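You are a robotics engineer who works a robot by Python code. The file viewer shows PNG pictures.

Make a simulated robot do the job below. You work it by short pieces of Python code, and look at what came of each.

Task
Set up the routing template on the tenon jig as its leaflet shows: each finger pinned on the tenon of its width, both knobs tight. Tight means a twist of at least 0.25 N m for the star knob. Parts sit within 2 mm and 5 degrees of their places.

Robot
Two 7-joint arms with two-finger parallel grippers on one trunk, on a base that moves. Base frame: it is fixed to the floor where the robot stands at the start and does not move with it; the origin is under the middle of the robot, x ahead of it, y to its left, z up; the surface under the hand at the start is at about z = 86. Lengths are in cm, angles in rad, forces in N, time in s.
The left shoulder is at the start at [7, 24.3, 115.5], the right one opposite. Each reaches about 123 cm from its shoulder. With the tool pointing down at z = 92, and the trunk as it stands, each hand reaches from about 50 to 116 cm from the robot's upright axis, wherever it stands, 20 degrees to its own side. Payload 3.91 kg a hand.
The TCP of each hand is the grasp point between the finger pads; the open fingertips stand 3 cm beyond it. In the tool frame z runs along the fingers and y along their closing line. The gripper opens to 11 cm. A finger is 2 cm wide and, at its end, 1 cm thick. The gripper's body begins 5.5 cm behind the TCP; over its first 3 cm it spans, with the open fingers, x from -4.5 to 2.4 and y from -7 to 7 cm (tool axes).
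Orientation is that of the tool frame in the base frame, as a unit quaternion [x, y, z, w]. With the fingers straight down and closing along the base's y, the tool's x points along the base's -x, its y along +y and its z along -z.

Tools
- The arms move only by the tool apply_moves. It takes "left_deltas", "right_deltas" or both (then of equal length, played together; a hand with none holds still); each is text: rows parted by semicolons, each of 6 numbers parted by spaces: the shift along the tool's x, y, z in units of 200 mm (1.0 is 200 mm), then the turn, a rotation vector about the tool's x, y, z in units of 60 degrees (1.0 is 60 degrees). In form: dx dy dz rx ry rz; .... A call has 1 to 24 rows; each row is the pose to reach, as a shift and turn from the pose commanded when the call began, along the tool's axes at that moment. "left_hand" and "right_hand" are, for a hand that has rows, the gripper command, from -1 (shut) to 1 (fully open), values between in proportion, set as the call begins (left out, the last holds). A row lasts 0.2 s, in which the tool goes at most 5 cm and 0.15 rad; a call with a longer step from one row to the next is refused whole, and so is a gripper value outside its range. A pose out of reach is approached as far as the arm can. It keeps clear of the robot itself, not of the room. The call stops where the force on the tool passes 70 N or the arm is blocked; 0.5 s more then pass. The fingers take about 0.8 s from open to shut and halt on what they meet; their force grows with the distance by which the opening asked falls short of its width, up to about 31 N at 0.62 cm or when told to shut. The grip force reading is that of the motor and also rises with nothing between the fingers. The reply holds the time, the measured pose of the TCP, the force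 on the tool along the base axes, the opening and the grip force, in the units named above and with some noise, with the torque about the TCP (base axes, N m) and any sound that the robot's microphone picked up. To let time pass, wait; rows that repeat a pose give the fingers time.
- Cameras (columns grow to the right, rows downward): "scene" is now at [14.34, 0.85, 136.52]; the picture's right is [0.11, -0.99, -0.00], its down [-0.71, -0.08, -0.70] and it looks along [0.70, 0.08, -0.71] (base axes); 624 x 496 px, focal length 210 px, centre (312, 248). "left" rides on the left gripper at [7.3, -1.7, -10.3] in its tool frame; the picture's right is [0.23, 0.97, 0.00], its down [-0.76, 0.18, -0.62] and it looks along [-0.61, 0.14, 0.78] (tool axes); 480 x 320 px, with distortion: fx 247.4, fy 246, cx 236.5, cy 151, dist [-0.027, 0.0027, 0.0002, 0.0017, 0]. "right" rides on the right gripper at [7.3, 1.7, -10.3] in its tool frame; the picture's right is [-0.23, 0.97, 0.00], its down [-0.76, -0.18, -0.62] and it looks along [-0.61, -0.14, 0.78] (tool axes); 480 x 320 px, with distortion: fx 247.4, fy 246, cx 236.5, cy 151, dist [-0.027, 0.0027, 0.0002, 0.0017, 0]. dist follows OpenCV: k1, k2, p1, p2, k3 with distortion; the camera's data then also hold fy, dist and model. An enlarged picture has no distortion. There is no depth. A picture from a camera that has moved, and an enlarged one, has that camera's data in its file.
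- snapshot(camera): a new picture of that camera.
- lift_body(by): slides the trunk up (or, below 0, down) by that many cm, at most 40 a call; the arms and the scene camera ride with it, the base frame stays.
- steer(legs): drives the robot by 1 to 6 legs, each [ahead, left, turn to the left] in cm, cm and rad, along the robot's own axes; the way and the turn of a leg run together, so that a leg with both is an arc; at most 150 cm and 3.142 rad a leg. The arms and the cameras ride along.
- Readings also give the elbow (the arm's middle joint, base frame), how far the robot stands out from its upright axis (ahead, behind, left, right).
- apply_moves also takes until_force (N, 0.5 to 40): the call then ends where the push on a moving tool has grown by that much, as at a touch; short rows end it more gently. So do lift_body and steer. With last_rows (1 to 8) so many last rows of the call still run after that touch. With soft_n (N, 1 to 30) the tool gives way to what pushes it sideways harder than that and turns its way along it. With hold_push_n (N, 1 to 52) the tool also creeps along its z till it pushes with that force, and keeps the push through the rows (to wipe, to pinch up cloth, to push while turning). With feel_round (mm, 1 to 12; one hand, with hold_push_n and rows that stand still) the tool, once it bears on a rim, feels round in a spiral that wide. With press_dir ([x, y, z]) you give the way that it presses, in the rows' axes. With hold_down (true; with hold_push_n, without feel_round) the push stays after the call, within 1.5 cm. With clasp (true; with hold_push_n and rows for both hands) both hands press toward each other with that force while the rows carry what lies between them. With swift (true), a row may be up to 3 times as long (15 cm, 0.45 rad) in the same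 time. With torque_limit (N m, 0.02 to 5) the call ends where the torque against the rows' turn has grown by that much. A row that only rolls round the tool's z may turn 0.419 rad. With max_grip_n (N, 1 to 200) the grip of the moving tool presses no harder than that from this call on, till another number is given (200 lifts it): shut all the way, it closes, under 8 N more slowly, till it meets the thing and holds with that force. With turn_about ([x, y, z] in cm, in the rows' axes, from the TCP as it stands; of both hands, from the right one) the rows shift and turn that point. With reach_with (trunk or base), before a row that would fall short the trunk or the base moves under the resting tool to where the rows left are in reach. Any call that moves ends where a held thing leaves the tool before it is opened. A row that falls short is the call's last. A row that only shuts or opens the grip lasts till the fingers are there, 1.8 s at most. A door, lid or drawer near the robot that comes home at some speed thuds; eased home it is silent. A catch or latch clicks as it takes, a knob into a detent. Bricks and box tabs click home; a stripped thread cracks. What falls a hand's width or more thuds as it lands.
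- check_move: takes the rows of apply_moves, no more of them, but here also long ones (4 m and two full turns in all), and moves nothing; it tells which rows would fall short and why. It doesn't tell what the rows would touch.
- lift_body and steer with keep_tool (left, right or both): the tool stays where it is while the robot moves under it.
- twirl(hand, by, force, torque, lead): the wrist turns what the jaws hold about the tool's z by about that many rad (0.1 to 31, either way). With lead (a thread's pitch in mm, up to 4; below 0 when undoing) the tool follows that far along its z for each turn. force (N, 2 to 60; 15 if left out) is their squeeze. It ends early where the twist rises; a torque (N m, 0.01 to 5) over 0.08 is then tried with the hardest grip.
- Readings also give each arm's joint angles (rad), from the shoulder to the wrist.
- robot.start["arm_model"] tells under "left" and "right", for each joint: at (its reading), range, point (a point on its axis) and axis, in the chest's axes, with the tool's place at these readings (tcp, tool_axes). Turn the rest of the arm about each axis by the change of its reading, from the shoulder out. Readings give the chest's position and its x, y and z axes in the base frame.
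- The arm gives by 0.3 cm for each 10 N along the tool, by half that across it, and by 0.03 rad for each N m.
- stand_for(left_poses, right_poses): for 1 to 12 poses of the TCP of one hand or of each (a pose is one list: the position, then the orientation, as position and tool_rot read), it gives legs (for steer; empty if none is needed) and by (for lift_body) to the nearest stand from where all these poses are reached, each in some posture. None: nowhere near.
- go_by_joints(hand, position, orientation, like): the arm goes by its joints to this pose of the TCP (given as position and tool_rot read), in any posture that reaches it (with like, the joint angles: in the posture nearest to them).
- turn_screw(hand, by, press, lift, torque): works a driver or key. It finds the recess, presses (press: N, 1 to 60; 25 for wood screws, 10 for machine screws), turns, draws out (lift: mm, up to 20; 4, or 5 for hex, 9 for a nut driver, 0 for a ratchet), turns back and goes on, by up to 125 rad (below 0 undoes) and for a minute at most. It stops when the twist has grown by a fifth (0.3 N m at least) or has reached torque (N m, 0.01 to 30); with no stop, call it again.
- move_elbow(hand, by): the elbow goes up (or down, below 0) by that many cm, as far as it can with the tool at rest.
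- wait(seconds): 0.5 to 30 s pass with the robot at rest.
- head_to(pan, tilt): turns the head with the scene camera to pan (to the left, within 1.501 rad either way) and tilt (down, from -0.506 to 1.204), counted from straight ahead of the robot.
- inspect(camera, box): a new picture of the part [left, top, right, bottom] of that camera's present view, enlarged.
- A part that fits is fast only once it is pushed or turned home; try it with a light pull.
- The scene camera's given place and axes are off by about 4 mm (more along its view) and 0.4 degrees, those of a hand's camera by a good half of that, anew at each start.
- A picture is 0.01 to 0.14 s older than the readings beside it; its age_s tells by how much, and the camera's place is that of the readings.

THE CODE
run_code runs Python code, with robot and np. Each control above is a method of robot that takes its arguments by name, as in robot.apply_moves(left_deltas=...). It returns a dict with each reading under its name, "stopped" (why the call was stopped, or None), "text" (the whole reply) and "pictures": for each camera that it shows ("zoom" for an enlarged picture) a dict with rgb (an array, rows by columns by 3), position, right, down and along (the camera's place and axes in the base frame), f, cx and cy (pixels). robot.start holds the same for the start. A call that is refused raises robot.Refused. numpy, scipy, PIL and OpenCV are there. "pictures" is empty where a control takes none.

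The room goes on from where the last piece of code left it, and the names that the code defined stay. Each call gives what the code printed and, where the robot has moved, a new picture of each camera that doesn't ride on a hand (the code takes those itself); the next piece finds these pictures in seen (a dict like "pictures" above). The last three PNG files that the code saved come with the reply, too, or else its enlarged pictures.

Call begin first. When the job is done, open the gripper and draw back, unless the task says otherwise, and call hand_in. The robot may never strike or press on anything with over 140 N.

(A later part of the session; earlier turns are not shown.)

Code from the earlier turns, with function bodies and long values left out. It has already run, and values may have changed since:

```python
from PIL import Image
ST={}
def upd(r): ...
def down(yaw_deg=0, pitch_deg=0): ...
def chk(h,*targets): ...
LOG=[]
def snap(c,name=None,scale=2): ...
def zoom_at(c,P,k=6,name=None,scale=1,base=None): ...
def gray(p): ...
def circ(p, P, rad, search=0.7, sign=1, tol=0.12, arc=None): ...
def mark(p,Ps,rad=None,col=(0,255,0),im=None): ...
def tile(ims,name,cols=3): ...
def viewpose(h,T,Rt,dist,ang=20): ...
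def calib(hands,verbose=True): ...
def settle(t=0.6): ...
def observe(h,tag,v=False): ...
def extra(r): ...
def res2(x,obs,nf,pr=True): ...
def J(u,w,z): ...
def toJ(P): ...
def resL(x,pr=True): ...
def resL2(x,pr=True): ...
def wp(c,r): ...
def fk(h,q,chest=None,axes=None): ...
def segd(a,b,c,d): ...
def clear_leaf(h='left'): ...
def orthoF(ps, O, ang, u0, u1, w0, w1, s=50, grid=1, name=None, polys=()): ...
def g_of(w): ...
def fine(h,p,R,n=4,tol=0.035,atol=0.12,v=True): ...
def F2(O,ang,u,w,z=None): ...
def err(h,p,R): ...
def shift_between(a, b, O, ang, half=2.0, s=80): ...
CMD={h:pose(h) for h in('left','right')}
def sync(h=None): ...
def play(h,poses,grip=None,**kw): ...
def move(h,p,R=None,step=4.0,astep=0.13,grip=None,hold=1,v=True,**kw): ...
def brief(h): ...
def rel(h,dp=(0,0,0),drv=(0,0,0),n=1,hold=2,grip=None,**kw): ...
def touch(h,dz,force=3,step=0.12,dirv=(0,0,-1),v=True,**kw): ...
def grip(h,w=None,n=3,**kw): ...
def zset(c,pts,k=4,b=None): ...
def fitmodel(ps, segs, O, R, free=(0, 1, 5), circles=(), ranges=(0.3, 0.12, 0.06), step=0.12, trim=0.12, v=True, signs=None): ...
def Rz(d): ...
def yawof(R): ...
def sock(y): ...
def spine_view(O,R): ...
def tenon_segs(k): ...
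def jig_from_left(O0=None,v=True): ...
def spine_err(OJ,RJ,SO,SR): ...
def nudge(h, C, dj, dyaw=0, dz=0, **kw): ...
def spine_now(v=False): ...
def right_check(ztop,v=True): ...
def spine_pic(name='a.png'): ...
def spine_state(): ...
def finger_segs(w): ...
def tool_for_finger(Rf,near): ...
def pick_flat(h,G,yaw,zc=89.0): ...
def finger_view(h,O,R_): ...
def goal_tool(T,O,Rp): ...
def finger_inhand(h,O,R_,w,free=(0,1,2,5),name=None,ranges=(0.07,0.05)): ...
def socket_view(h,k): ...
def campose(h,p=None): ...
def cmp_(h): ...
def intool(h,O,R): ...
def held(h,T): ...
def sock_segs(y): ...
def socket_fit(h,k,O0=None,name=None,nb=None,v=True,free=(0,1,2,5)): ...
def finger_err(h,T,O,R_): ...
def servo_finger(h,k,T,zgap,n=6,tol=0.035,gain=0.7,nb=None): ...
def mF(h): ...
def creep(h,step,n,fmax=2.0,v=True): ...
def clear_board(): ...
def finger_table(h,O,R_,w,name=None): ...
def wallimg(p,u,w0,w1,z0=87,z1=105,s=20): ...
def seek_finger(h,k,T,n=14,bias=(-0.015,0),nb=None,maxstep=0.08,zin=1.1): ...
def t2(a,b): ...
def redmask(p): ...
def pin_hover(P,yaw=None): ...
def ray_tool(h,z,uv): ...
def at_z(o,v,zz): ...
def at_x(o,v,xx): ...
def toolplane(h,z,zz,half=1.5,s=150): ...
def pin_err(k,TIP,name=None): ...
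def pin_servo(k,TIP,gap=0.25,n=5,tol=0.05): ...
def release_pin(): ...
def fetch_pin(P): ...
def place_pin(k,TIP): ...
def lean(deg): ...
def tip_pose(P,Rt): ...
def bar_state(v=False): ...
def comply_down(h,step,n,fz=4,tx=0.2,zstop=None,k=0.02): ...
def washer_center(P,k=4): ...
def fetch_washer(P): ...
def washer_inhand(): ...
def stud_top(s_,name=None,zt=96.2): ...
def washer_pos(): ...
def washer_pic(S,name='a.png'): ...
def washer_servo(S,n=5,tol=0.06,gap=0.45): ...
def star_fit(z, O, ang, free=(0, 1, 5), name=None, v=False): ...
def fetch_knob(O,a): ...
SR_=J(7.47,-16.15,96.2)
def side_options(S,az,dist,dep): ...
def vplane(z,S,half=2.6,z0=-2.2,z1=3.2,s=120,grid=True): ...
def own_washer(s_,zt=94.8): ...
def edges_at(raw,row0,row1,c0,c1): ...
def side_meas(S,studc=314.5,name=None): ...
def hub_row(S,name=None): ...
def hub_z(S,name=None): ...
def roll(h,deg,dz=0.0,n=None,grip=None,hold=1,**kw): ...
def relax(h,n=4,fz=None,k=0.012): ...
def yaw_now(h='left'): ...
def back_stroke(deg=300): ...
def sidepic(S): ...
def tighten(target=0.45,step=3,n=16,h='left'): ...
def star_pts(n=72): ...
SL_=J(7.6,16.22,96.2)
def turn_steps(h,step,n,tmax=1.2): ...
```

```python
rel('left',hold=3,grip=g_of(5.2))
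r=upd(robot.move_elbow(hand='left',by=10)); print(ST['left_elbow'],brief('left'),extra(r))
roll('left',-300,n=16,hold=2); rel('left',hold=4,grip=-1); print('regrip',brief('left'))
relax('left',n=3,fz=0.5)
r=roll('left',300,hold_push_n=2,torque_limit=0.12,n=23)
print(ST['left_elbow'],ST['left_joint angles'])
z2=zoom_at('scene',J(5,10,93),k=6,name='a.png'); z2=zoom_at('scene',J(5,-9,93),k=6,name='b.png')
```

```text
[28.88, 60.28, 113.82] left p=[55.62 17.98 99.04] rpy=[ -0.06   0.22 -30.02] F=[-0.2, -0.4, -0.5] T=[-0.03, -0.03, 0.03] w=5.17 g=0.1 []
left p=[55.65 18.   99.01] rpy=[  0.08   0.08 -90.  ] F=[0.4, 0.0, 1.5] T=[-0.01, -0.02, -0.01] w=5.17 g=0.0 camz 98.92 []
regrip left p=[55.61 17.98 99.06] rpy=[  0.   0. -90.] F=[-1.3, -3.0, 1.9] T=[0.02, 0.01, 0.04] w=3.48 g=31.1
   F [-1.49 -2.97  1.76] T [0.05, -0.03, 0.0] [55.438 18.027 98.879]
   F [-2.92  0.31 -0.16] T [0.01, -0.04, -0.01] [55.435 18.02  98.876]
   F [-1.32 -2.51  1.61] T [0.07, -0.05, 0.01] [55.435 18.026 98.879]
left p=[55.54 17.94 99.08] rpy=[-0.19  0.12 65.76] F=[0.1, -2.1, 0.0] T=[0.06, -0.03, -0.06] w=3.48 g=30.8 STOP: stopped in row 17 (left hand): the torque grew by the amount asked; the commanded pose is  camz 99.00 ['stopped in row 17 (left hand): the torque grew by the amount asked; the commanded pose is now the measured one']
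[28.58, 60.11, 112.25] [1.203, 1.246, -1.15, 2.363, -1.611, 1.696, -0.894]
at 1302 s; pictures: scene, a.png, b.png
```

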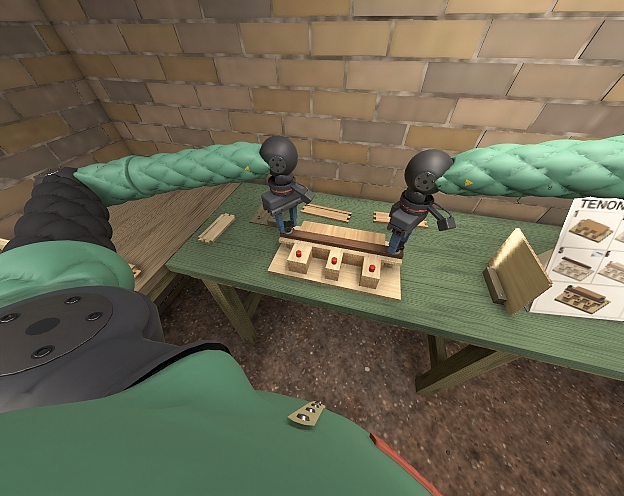

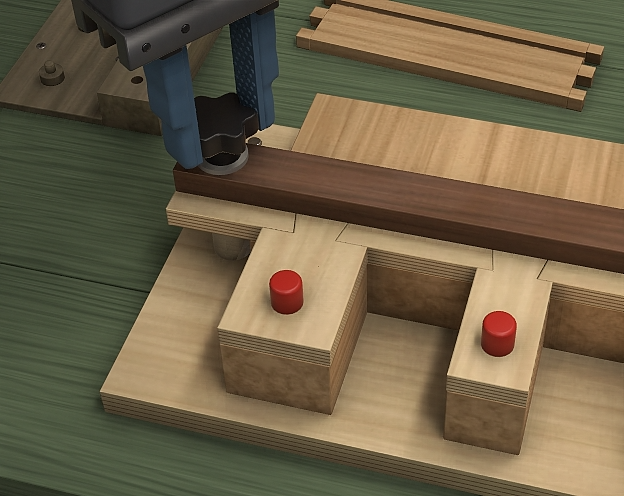

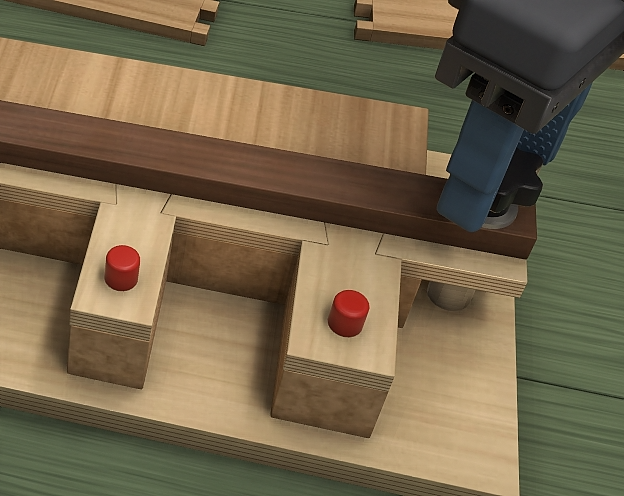

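```python
relax('left',n=2,fz=0.5)
tighten(0.25,step=3,n=12,h='left')
z2=zoom_at('scene',J(5,10,93),k=6,name='a.png')
```

```text
F [-0.84 -2.46  0.29] T [0.03, -0.03, -0.03] [55.621 17.94  99.   ]
   F [ 3.35 -0.7   1.51] T [0.01, -0.02, -0.04] [55.618 17.931 99.001]
yaw 63.1 T [0.03, -0.09, 0.1] F [-3.23  0.97  0.46] w 3.48 []
yaw 60.2 T [0.05, 0.0, 0.13] F [-3.25  1.67  0.07] w 3.48 []
yaw 57.2 T [0.03, -0.04, 0.09] F [-3.35  1.65  0.07] w 3.48 []
yaw 54.1 T [0.0, -0.04, 0.1] F [-3.05  0.78  0.28] w 3.48 []
yaw 51.2 T [0.04, -0.07, 0.08] F [-3.68  1.54  2.21] w 3.48 []
yaw 48.2 T [-0.02, -0.02, 0.09] F [-2.88  0.46  2.4 ] w 3.48 []
yaw 45.3 T [-0.03, -0.04, 0.09] F [-3.34  1.09 -0.17] w 3.48 []
yaw 42.4 T [0.01, -0.04, 0.12] F [-3.62  1.23 -0.16] w 3.48 []
yaw 38.9 T [0.03, -0.04, 0.11] F [-2.96  1.16  0.27] w 3.48 []
yaw 36.0 T [0.06, -0.06, 0.12] F [-2.89  1.08  2.27] w 3.48 []
yaw 33.2 T [0.03, 0.0, 0.09] F [-3.72  1.61  1.76] w 3.48 []
yaw 30.3 T [0.03, -0.03, 0.12] F [-3.    1.04 -0.53] w 3.48 []
at 1315 s; pictures: scene, a.png
```

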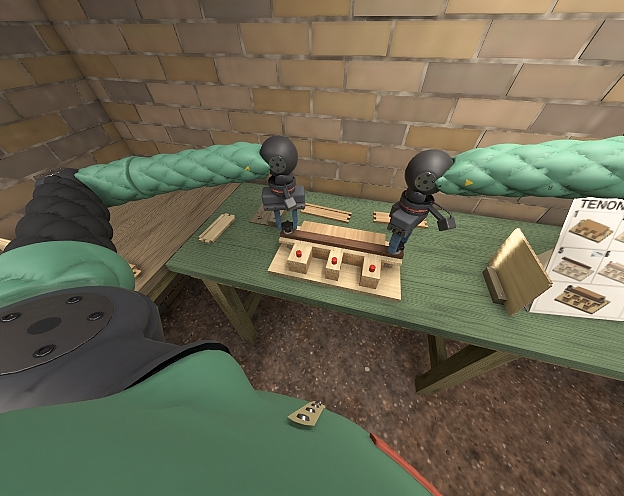

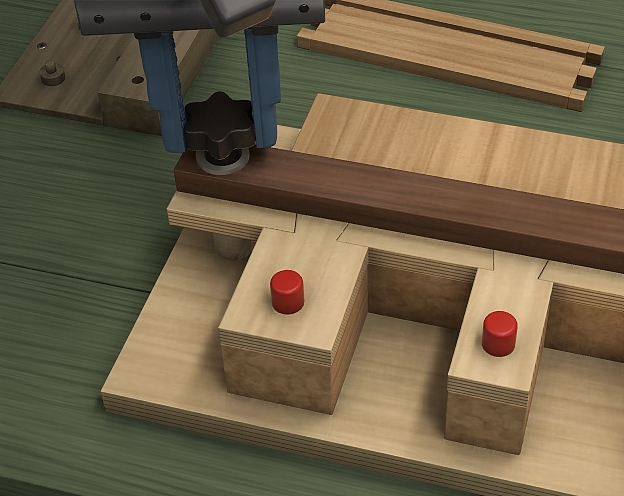

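```python
grip('right',None,n=5)
relax('right',n=3,fz=0)
for j in range(3):
    ok=turn_steps('right',8,4,tmax=0.2)
    relax('right',n=2,fz=0)
    if not ok: break
z2=zoom_at('scene',J(5,10,93),k=6,name='a.png'); z2=zoom_at('scene',J(5,-9,93),k=6,name='b.png')
```

```text
grip right p=[ 61.79 -13.95  99.12] rpy=[ 0.    0.   69.06] F=[0.4, 3.9, 0.6] T=[0.03, -0.04, 0.0] w=3.47 g=30.6 []
   F [1.42 3.24 0.64] T [0.0, 0.0, -0.02] [ 61.691 -13.966  99.174]
   F [-2.42  1.75 -0.16] T [0.04, -0.04, -0.02] [ 61.697 -13.968  99.171]
   F [ 0.63  3.1  -0.09] T [0.02, -0.02, 0.02] [ 61.691 -13.966  99.174]
yaw 61.0 T [0.05, -0.03, 0.12] F [1.66 3.1  0.11] w 3.47 other F [-3.75  0.84 -0.18] []
yaw 53.1 T [0.05, 0.01, 0.1] F [3.14 0.04 0.81] w 3.47 other F [-3.21  2.13  0.05] []
yaw 45.2 T [0.02, -0.04, 0.12] F [-0.45 -2.68  1.78] w 3.47 other F [-2.72  2.74  0.43] []
yaw 37.3 T [-0.01, -0.09, 0.12] F [-1.64 -1.59  1.14] w 3.47 other F [-2.94  1.56 -0.12] []
   F [-2.57  0.22  0.84] T [0.04, -0.04, 0.06] [ 61.688 -13.895  99.202]
   F [-1.42 -2.69  1.18] T [0.04, -0.06, 0.05] [ 61.809 -13.837  99.196]
yaw 29.2 T [0.0, -0.02, 0.13] F [-1.71  1.17 -0.06] w 3.47 other F [-2.71  1.35 -0.51] []
yaw 21.2 T [0.03, -0.03, 0.13] F [-1.33 -1.86 -2.84] w 3.47 other F [-3.79  1.79 -0.23] []
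yaw 13.0 T [0.04, 0.0, 0.16] F [-1.22 -2.   -2.83] w 3.47 other F [-3.32  2.62  0.16] []
yaw 5.4 T [-0.14, 0.3, 0.21] F [-1.82 -2.37  0.06] w 3.47 other F [-3.2   2.41 -0.26] []
   F [-1.03 -2.61 -0.35] T [-0.08, 0.22, 0.11] [ 61.737 -13.936  99.168]
   F [-1.87  1.63 -0.1 ] T [-0.05, 0.2, 0.06] [ 61.738 -13.935  99.169]
at 1333 s; pictures: scene, a.png, b.png
```

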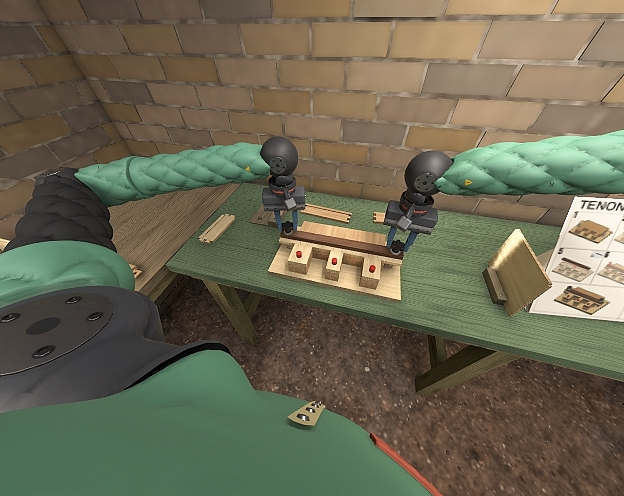

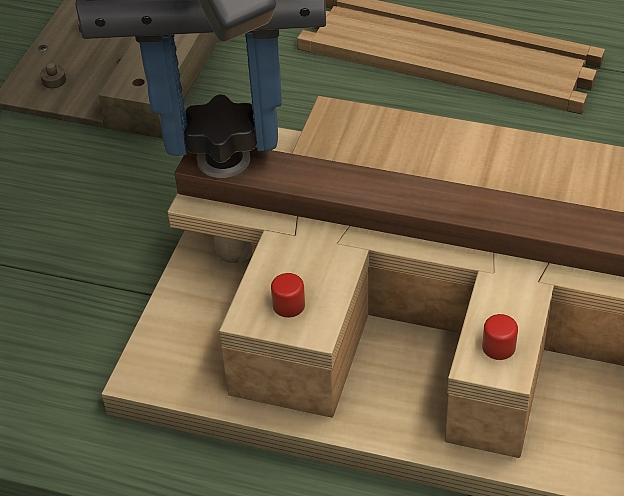

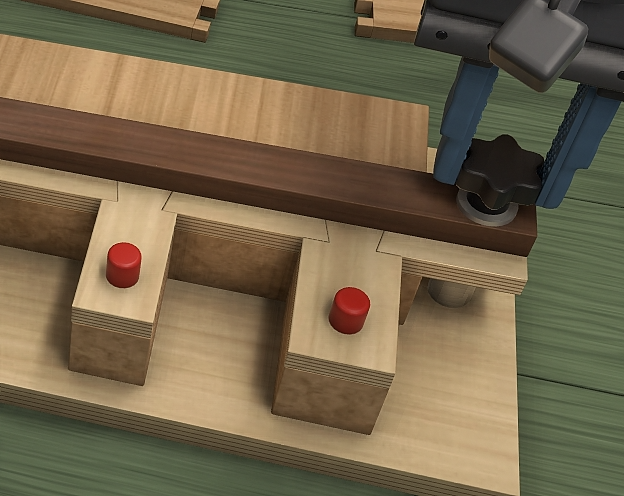

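```python
rel('left',hold=3,grip=g_of(5.2)); roll('left',-180,n=12,hold=2); rel('left',hold=4,grip=-1); print('regrip',brief('left'))
relax('left',n=3,fz=0)
for j in range(2):
    ok=turn_steps('left',6,5,tmax=0.25)
    relax('left',n=2,fz=0)
    if not ok: break
z2=zoom_at('scene',J(5,10,93),k=6,name='a.png'); z2=zoom_at('scene',J(5,-9,93),k=6,name='b.png')
```

```text
left p=[55.51 17.84 98.97] rpy=[   0.25    0.05 -149.98] F=[0.9, -0.1, 0.6] T=[0.01, 0.0, -0.04] w=5.19 g=0.0 camz 98.94 []
regrip left p=[55.46 17.82 98.99] rpy=[   0.11   -0.03 -149.98] F=[-4.3, 0.8, 2.1] T=[0.02, -0.06, -0.02] w=3.49 g=30.7
   F [-3.47  1.32  2.04] T [-0.02, -0.03, -0.01] [55.46  17.947 98.76 ]
   F [-3.04  1.46 -0.06] T [0.01, -0.02, 0.01] [55.459 17.947 98.761]
   F [-1.47 -2.41 -0.37] T [0.0, -0.05, 0.0] [55.458 17.954 98.763]
yaw -155.6 T [0.05, -0.09, 0.23] F [ 1.62  1.3  -0.58] w 3.49 other F [ 0.76  2.91 -0.25] []
yaw -161.5 T [0.03, -0.01, 0.16] F [ 1.02  3.09 -0.34] w 3.49 other F [ 0.92  3.95 -0.46] []
yaw -167.6 T [0.01, -0.02, 0.23] F [ 1.39  3.11 -0.32] w 3.49 other F [ 1.21  3.98 -0.03] []
yaw -173.6 T [0.03, -0.02, 0.16] F [1.3  2.24 0.17] w 3.49 other F [ 1.15  3.82 -0.27] []
yaw -179.4 T [0.05, -0.01, 0.14] F [ 0.57  2.75 -2.42] w 3.49 other F [0.78 3.11 0.  ] []
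   F [ 0.86  3.59 -2.69] T [0.04, -0.04, 0.11] [55.442 18.019 98.98 ]
   F [ 0.95  3.23 -2.6 ] T [0.0, -0.03, 0.1] [55.481 17.912 98.951]
yaw 174.4 T [0.02, -0.04, 0.16] F [-2.95  2.02  0.56] w 3.49 other F [ 0.73  3.9  -0.23] []
yaw 168.5 T [0.05, -0.01, 0.18] F [-2.8   1.46  0.14] w 3.49 other F [0.92 4.42 0.01] []
yaw 162.1 T [-0.06, 0.21, 0.22] F [-3.16  2.58  1.73] w 3.49 other F [1.04 3.88 0.09] []
yaw 156.4 T [-0.06, 0.21, 0.19] F [-2.9   2.25  1.81] w 3.49 other F [ 1.66  4.23 -0.06] []
yaw 150.4 T [-0.03, 0.01, 0.19] F [-2.96  2.13 -0.26] w 3.49 other F [ 0.69  4.09 -0.11] []
   F [-3.02  1.64  0.1 ] T [-0.04, 0.03, 0.13] [55.623 18.021 98.912]
   F [-2.79  2.22  0.19] T [-0.05, 0.05, 0.12] [55.624 18.019 98.912]
at 1356 s; pictures: scene, a.png, b.png
```

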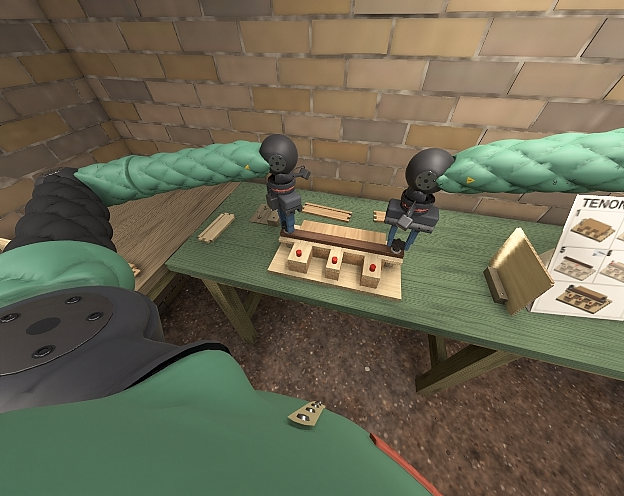

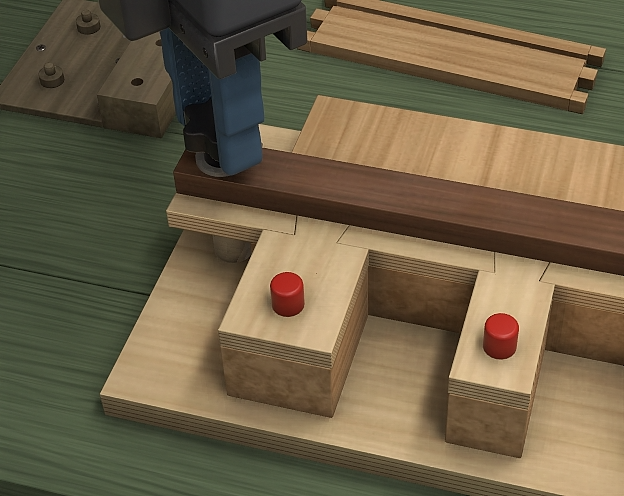

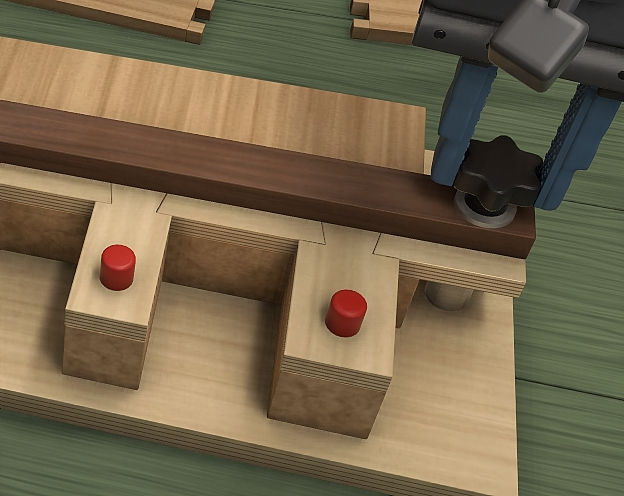

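```python
relax('right',n=2,fz=0)
for j in range(2):
    ok=turn_steps('right',5,6,tmax=0.42)
    relax('right',n=2,fz=0)
    if not ok: break
print('--left')
for j in range(2):
    ok=turn_steps('left',4,5,tmax=0.42)
    relax('left',n=2,fz=0)
    if not ok: break
z2=zoom_at('scene',J(5,10,93),k=6,name='a.png'); z2=zoom_at('scene',J(5,-9,93),k=6,name='b.png')
```

```text
F [1.05 3.93 0.11] T [-0.01, 0.04, 0.02] [ 61.746 -13.856  99.289]
   F [ 2.56  0.18 -0.03] T [0.02, 0.03, 0.0] [ 61.749 -13.849  99.281]
yaw 0.4 T [0.03, -0.01, 0.19] F [ 3.33 -0.57 -0.04] w 3.47 other F [1.54 4.23 0.49] []
yaw -4.7 T [0.04, -0.05, 0.19] F [ 4.16 -3.75 -0.16] w 3.47 other F [-0.04  3.92 -0.05] []
yaw -9.9 T [0.05, -0.05, 0.24] F [ 0.84 -5.56  0.01] w 3.47 other F [ 1.23  4.56 -0.14] []
yaw -14.8 T [0.06, -0.05, 0.18] F [ 2.72 -1.72 -2.52] w 3.47 other F [ 0.11  2.86 -0.25] []
yaw -19.7 T [0.04, -0.03, 0.22] F [ 2.7  -1.02 -0.03] w 3.47 other F [ 0.99  4.25 -0.25] []
yaw -24.6 T [0.06, -0.01, 0.21] F [ 3.16 -1.11 -3.41] w 3.47 other F [0.62 3.88 0.14] []
   F [ 2.41 -0.45 -2.71] T [0.04, -0.04, 0.1] [ 61.761 -13.827  99.074]
   F [-1.14 -2.28 -0.04] T [0.02, -0.03, 0.1] [ 61.617 -13.878  99.236]
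yaw -29.5 T [0.06, -0.04, 0.24] F [-2.63 -0.56 -0.12] w 3.47 other F [1.65 3.2  0.08] []
yaw -34.4 T [0.05, 0.0, 0.37] F [-2.66 -0.25  0.59] w 3.47 other F [1.38 3.08 0.06] []
yaw -39.6 T [0.0, -0.05, 0.25] F [-1.51 -3.53  0.93] w 3.47 other F [ 1.15  4.67 -0.02] []
yaw -44.4 T [0.06, -0.04, 0.28] F [-2.66 -1.05 -0.19] w 3.47 other F [1.55 3.08 0.28] []
yaw -49.2 T [0.06, -0.01, 0.31] F [-1.27 -3.5  -0.32] w 3.47 other F [0.98 3.92 0.33] []
yaw -54.5 T [-0.2, -0.12, 0.24] F [-1.87 -3.11  0.75] w 3.47 other F [1.71 3.41 0.27] []
   F [-1.9  -3.41  0.88] T [-0.14, -0.14, 0.17] [ 61.76  -13.874  99.038]
   F [-2.17 -2.86  1.18] T [-0.16, -0.11, 0.11] [ 61.756 -13.876  99.036]
--left
yaw 146.4 T [0.03, -0.07, 0.27] F [ 1.27  3.23 -0.49] w 3.49 other F [-3.02  0.5   0.54] []
yaw 142.6 T [0.03, -0.01, 0.26] F [1.07 3.39 1.67] w 3.49 other F [-3.44  1.17  0.88] []
yaw 138.5 T [0.03, -0.12, 0.27] F [4.48 5.05 1.92] w 3.47 other F [-3.68  0.33  1.3 ] []
yaw 134.3 T [-0.02, -0.08, 0.26] F [ 1.38  2.99 -0.18] w 3.47 other F [-3.6   0.93  0.45] []
yaw 130.6 T [0.09, -0.04, 0.28] F [1.38 3.3  1.52] w 3.47 other F [-3.17  1.12  0.85] []
   F [1.08 3.38 1.68] T [0.05, 0.0, 0.23] [55.581 18.11  98.929]
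   F [1.46 3.74 1.54] T [0.02, -0.02, 0.16] [55.495 18.175 98.845]
yaw 126.6 T [0.06, -0.05, 0.27] F [3.6  0.14 0.32] w 3.47 other F [-3.68  1.38  0.69] []
yaw 122.6 T [0.05, -0.06, 0.28] F [ 3.41 -0.56 -0.35] w 3.47 other F [-3.52  0.74  0.38] []
yaw 118.4 T [0.04, -0.05, 0.32] F [ 3.27 -1.03  1.4 ] w 3.47 other F [-3.5   0.54  1.  ] []
yaw 114.5 T [0.08, -0.06, 0.31] F [ 4.17 -1.9   0.22] w 3.47 other F [-3.61  0.78  0.96] []
yaw 110.7 T [0.04, 0.0, 0.35] F [ 5.01 -0.32  1.23] w 3.47 other F [-4.58 -0.06  2.22] []
   F [6.06 0.47 0.03] T [0.04, 0.01, 0.2] [55.527 18.087 98.906]
   F [0.76 2.8  0.2 ] T [0.03, -0.03, 0.12] [55.54  18.09  98.909]
at 1388 s; pictures: scene, a.png, b.png
```

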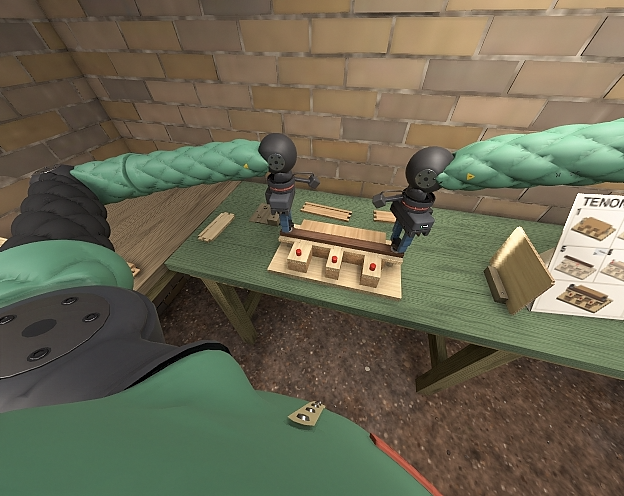

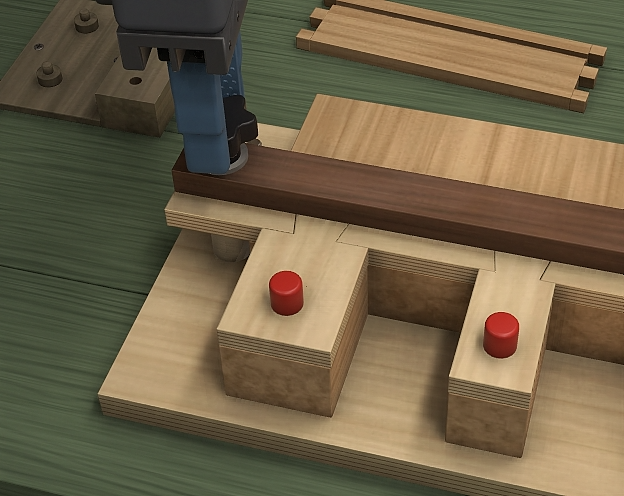

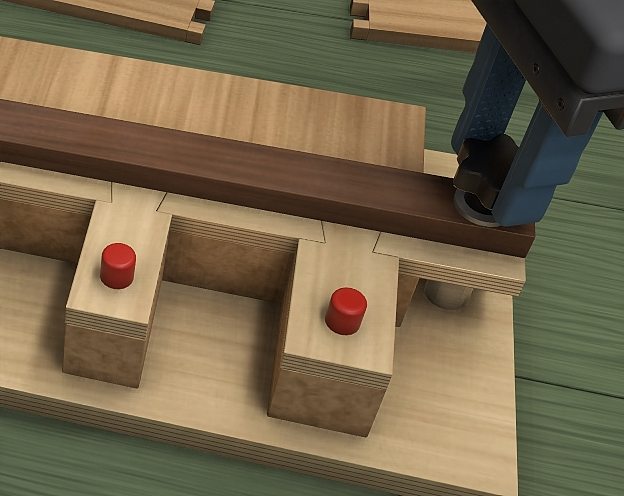

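```python
relax('right',n=2,fz=0)
for j in range(2):
    ok=turn_steps('right',3,6,tmax=0.48)
    relax('right',n=2,fz=0)
    if not ok: break
print('--left')
for j in range(2):
    ok=turn_steps('left',3,6,tmax=0.48)
    relax('left',n=2,fz=0)
    if not ok: break
z2=zoom_at('scene',J(5,10,93),k=6,name='a.png'); z2=zoom_at('scene',J(5,-9,93),k=6,name='b.png')
```

```text
F [-3.89  1.37  0.63] T [-0.07, 0.0, 0.03] [ 61.766 -13.829  99.173]
   F [-4.11  0.9   0.75] T [-0.05, -0.01, 0.09] [ 61.765 -13.838  99.171]
yaw -57.5 T [-0.03, -0.02, 0.31] F [ 2.82 -0.74 -0.34] w 3.47 other F [ 3.4  -0.84  0.11] []
yaw -60.5 T [0.02, -0.06, 0.28] F [ 2.56 -0.51 -0.05] w 3.47 other F [ 3.2  -0.76 -0.47] []
yaw -63.5 T [0.01, -0.03, 0.28] F [ 3.53 -0.11  0.21] w 3.47 other F [ 2.96 -0.88 -0.05] []
yaw -66.5 T [0.04, -0.02, 0.29] F [ 6.65  1.14 -0.24] w 3.47 other F [ 2.73 -1.59  0.41] []
yaw -69.6 T [0.01, 0.02, 0.35] F [ 7.1   1.72 -0.36] w 3.47 other F [ 3.44 -1.19 -0.02] []
yaw -72.5 T [0.01, -0.04, 0.29] F [6.68 1.36 0.14] w 3.47 other F [ 2.61 -1.18  0.03] []
   F [ 6.61  1.76 -0.11] T [0.02, -0.04, 0.18] [ 61.715 -13.929  99.165]
   F [ 3.45 -0.43 -0.09] T [0.07, -0.04, 0.11] [ 61.719 -13.931  99.166]
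yaw -75.3 T [0.05, -0.08, 0.33] F [ 2.44  2.94 -0.13] w 3.47 other F [ 3.14 -1.88  0.15] []
yaw -78.3 T [0.09, -0.05, 0.3] F [-1.67  2.46  0.25] w 3.47 other F [ 4.15 -1.04  0.28] []
yaw -81.3 T [0.03, -0.05, 0.35] F [-2.34  2.12  0.82] w 3.47 other F [ 3.51 -0.91  0.58] []
yaw -84.3 T [0.02, -0.07, 0.37] F [-2.82  1.86 -0.02] w 3.47 other F [ 3.28 -1.2  -0.41] []
yaw -87.3 T [0.02, -0.06, 0.3] F [ 0.22  3.73 -0.02] w 3.47 other F [ 3.31 -1.52 -0.3 ] []
yaw -90.4 T [0.01, -0.03, 0.52] F [-2.5   2.12 -0.36] w 3.47 other F [ 3.74 -1.13 -0.16] []
   F [-2.78  2.54 -0.14] T [-0.01, -0.05, 0.22] [ 61.723 -13.971  99.144]
   F [-3.5   2.18 -0.05] T [0.02, -0.03, 0.13] [ 61.707 -13.871  99.162]
--left
yaw 107.8 T [0.0, -0.03, 0.31] F [1.99 2.81 0.04] w 3.47 other F [-1.7  -2.89 -0.09] []
yaw 104.7 T [-0.15, -0.1, 0.35] F [-0.75 -1.78  0.22] w 3.47 other F [-1.74 -2.31  0.26] []
yaw 101.7 T [0.0, -0.01, 0.28] F [ 2.74 -1.67 -0.19] w 3.47 other F [-2.56 -2.76 -0.02] []
yaw 98.7 T [0.0, -0.05, 0.33] F [ 2.93 -1.5   0.14] w 3.47 other F [-2.1  -2.56 -0.2 ] []
yaw 95.8 T [0.02, -0.02, 0.36] F [ 3.18 -1.73  0.08] w 3.47 other F [-2.16 -2.69  0.1 ] []
yaw 92.9 T [0.01, 0.01, 0.39] F [ 3.77 -2.12 -0.15] w 3.47 other F [-1.73 -2.37  0.26] []
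   F [ 3.15 -1.37  0.09] T [0.01, -0.07, 0.25] [55.581 18.069 98.97 ]
   F [ 3.12 -0.92  0.28] T [0.04, -0.01, 0.13] [55.578 18.073 98.979]
yaw 90.0 T [0.03, 0.0, 0.49] F [-2.18 -1.87  0.48] w 3.47 other F [-0.97 -1.46 -0.2 ] []
   F [-1.43 -1.85 -0.15] T [0.01, -0.03, 0.48] [55.57  18.11  98.859]
   F [-0.96 -2.65 -2.85] T [0.01, -0.04, 0.49] [55.572 18.108 98.867]
at 1417 s; pictures: scene, a.png, b.png
```

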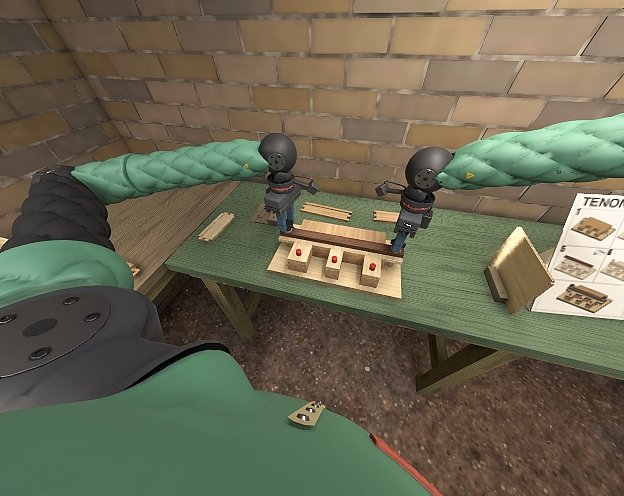

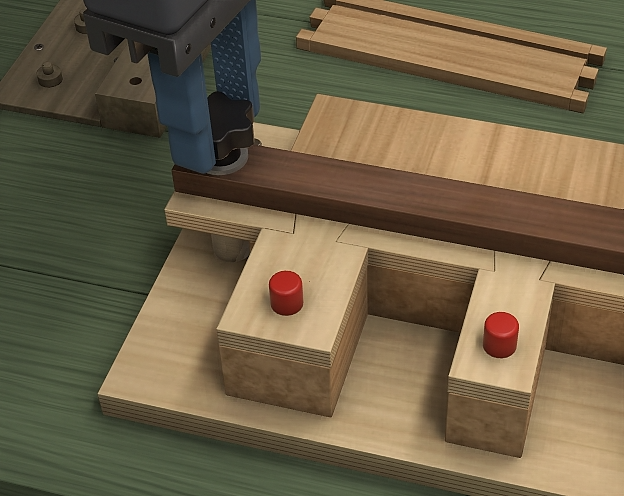

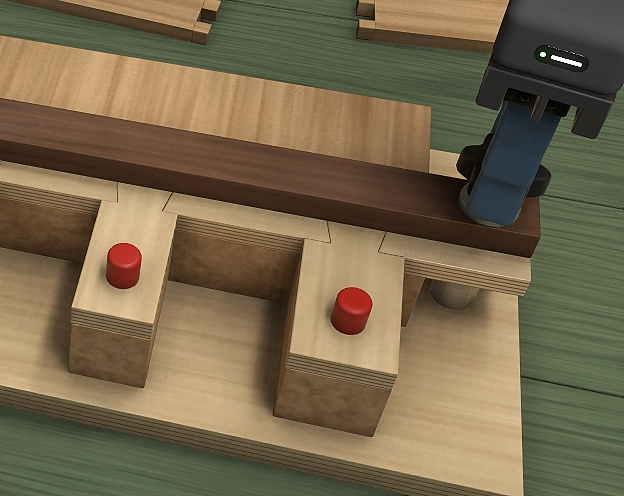

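```python
def mT(h,n=3):
    Ts=[]
    for i in range(n):
        settle(0.5); Ts.append(ST[h+'_wrist_torque'][2])
    return np.round(Ts,2)
for j in range(16):
    turn_steps('right',2,1)
    T=ST['right_wrist_torque'][2]
    if T>0.42:
        Ts=mT('right'); print('  held',Ts)
        if Ts.mean()>0.45: break
    if abs(mF('right')[:2]).max()>5: relax('right',n=2,fz=0)
print('left held',mT('left'),yaw_now('left'))
```

```text
yaw -92.4 T [0.01, -0.06, 0.33] F [ 2.61 -1.15 -3.08] w 3.47 other F [-3.98  0.62 -0.05] []
yaw -94.3 T [0.02, -0.05, 0.31] F [ 1.21 -5.79 -5.43] w 3.47 other F [-4.36  2.76  1.26] []
   F [ 1.04 -5.57 -5.22] T [0.02, -0.01, 0.21] [ 61.78  -13.81   99.211]
   F [-0.61 -3.69 -3.11] T [0.02, -0.01, 0.15] [ 61.774 -13.815  99.211]
yaw -96.4 T [0.0, -0.01, 0.39] F [ 2.41 -1.95  0.38] w 3.47 other F [-3.56  1.37  1.76] []
yaw -98.1 T [0.0, -0.02, 0.39] F [-0.23 -3.25  0.26] w 3.47 other F [-3.05  2.03  1.19] []
yaw -100.2 T [0.03, -0.03, 0.36] F [0.52 2.51 0.43] w 3.47 other F [-3.21  0.35  1.87] []
yaw -102.0 T [0.07, 0.01, 0.36] F [ 2.78 -0.35  3.42] w 3.47 other F [-3.75  1.76  2.08] []
yaw -104.0 T [0.05, -0.02, 0.51] F [1.6  3.19 2.93] w 3.47 other F [-3.3   0.34  1.77] []
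  held [0.29 0.22 0.14]
yaw -106.3 T [0.03, 0.02, 0.41] F [2.37 0.6  6.05] w 3.47 other F [-2.96  2.51  1.58] []
yaw -108.3 T [0.05, 0.01, 0.46] F [ 2.28 -0.67  2.86] w 3.47 other F [-3.85  1.74  1.49] []
  held [0.22 0.22 0.15]
yaw -110.2 T [0.03, -0.02, 0.43] F [1.07 3.27 0.48] w 3.47 other F [-3.38  0.39  1.68] []
  held [0.28 0.17 0.2 ]
yaw -112.0 T [0.03, -0.01, 0.62] F [2.72 1.04 0.58] w 3.47 other F [-4.23  1.79  1.25] []
  held [0.63 0.63 0.62]
left held [0.35 0.36 0.37] 89.76563011785358
at 1437 s; pictures: scene
```

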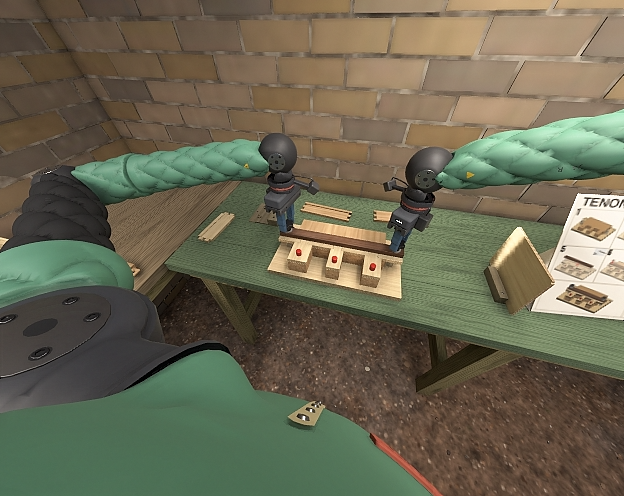

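```python
for j in range(6):
    turn_steps('left',1,1)
    Ts=mT('left'); print('  held',Ts)
    if Ts.mean()>0.55: break
print('right held',mT('right'),yaw_now('right'))
print(LOG[-1][-400:])
z2=zoom_at('scene',J(5,10,93),k=6,name='a.png'); z2=zoom_at('scene',J(5,-9,93),k=6,name='b.png')
```

```text
yaw 89.4 T [0.06, -0.06, 0.8] F [-3.41  0.62 -0.32] w 3.49 other F [2.99 0.17 0.41] []
  held [0.74 0.79 0.75]
right held [0.56 0.59 0.63] -112.05346018627387
, 1.183, 0.021]
right_elbow: [54.29, -60.63, 136.72]
right joints allow a turn about the tool's z of: [3.316, -2.967]
trunk travel left (down, up): [-62.1, 31.9]
robot x, y, heading: [1.71, -14.13, -0.007]
stands out: [66.0, 27.0, 83.5, 54.4]
chest position: [2.26, -14.02, 117.59]
chest axes: [[0.9999, -0.0064, -0.0081], [0.0064, 1.0, -0.0025], [0.0081, 0.0024, 1.0]]
head pan, tilt: [0.452, 0.799]
at 1441 s; pictures: scene, a.png, b.png
```

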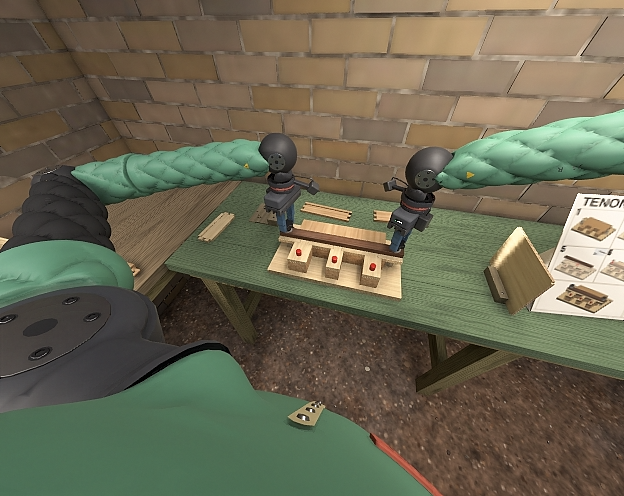

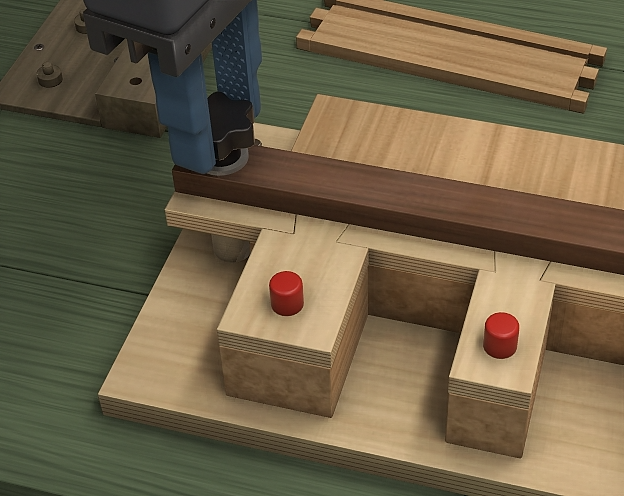

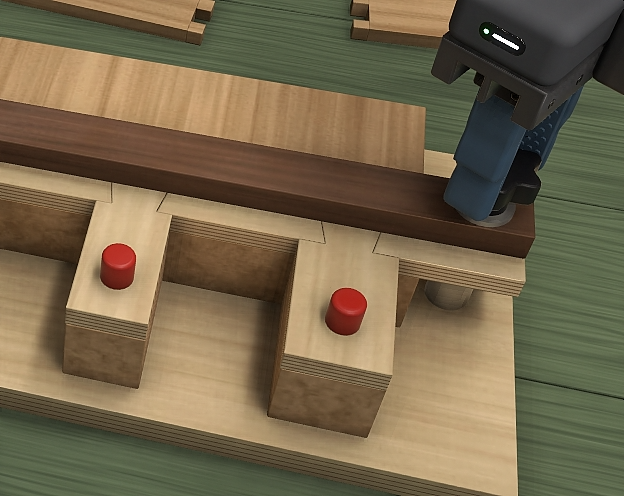

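```python
grip('right',6.0,n=5); grip('left',6.0,n=5)
for h in('left','right'):
    p0,R0=CMD[h]; move(h,p0+[0,0,5.0],R0,step=1.0,hold=3)
ims=[]
for h,S,a0 in(('left',SL_,89.4),('right',SR_,68.0)):
    O0=[S[0],S[1],97.6]
    z=zoom_at(h,O0,k=3.5); O,a,im=star_fit(z,O0,a0); print(h,O,a); ims.append(im)
Image.fromarray(np.hstack([np.asarray(i) for i in ims])).save('a.png')
z2=zoom_at('scene',J(5,0,93),k=4,name='b.png',scale=2)
```

```text
grip right p=[ 61.74 -13.92  99.09] rpy=[   0.    0. -113.] F=[-0.3, -0.2, 0.8] T=[-0.03, -0.02, -0.05] w=5.99 g=0.1 []
grip left p=[55.66 18.02 98.91] rpy=[-0.49  0.31 87.73] F=[0.8, 0.3, 0.2] T=[-0.02, -0.02, -0.02] w=5.97 g=0.0 []
left p=[ 55.57  17.91 103.91] rpy=[-0.49  0.31 87.73] F=[0.5, -0.3, 0.0] T=[-0.03, 0.02, 0.02] w=5.97 g=0.1
right p=[ 61.78 -13.73 103.99] rpy=[   0.    0. -113.] F=[-0.3, 0.2, 0.0] T=[-0.04, -0.03, 0.01] w=5.99 g=0.1
left [55.616 18.053 97.6  ] 90.30538324271636
right [ 61.799 -13.782  97.6  ] 68.84678061051859
at 1447 s; pictures: scene, a.png, b.png
```

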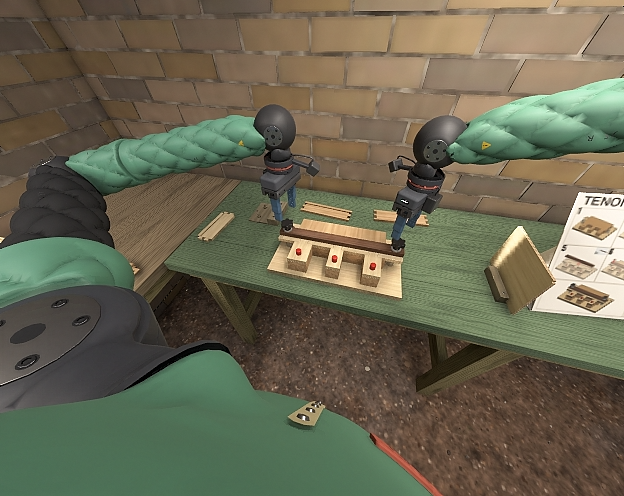

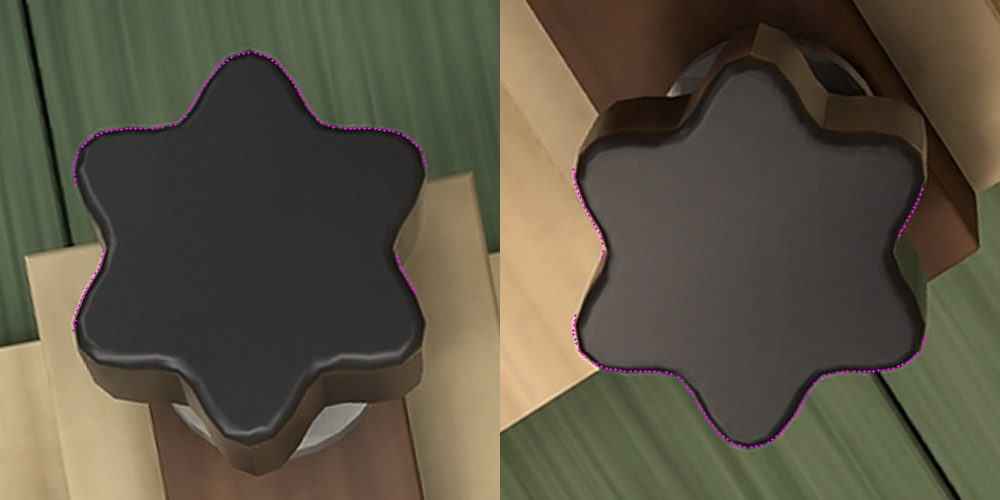

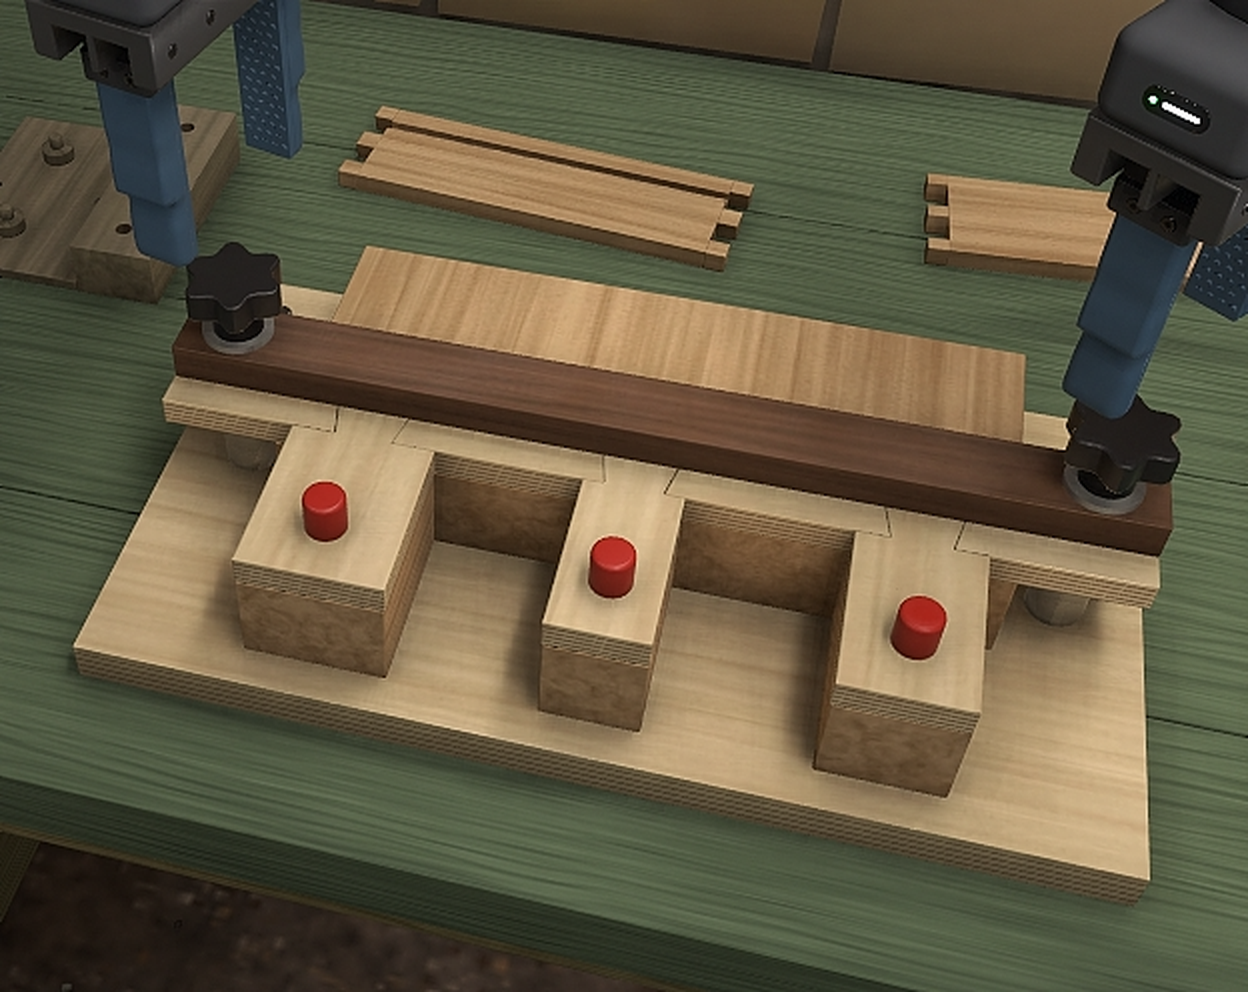

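```python
print(chk('left',(np.array([55.5,18,115.]),down(87)),(np.array([53,26,120.]),down(30))))
print(chk('right',(np.array([61,-14,115.]),down(-113)),(np.array([55,-24,122.]),down(-40))))
move('left',np.array([55.5,18,115.]),down(87)); move('right',np.array([61,-14,115.]),down(-113))
move('left',np.array([54,26,120.]),down(30),grip=1); move('right',np.array([56,-22,122.]),down(-40),grip=1); print(clear_leaf('right'))
r=upd(robot.head_to(pan=-0.35,tilt=0.6)); 
z=zoom_at('scene',np.array([68,-62,99.]),k=3,name='a.png',scale=2)
r=upd(robot.head_to(pan=0.3,tilt=0.75)); 
z2=zoom_at('scene',J(5,0,93),k=4,name='b.png',scale=2)
snap('scene','c.png')
```

```text
every row is in reach
every row is in reach
left p=[ 55.27  18.06 114.94] rpy=[ 0.   -0.16 87.25] F=[-0.2, 0.4, -0.5] T=[0.0, -0.01, -0.01] w=5.97 g=0.1
right p=[ 60.95 -13.78 114.73] rpy=[   0.    0. -113.] F=[-0.6, -0.5, 0.4] T=[-0.02, 0.0, 0.0] w=5.99 g=0.1
left p=[ 54.27  25.97 119.87] rpy=[-0.28 -0.16 30.02] F=[0.5, 0.0, -0.3] T=[-0.04, -0.02, 0.0] w=11.01 g=0.1
right p=[ 56.07 -22.11 121.79] rpy=[  0.     0.   -39.99] F=[-0.3, -0.3, -0.5] T=[0.0, -0.04, 0.02] w=10.95 g=0.1
32.9
at 1458 s; pictures: scene, a.png, b.png, c.png
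```

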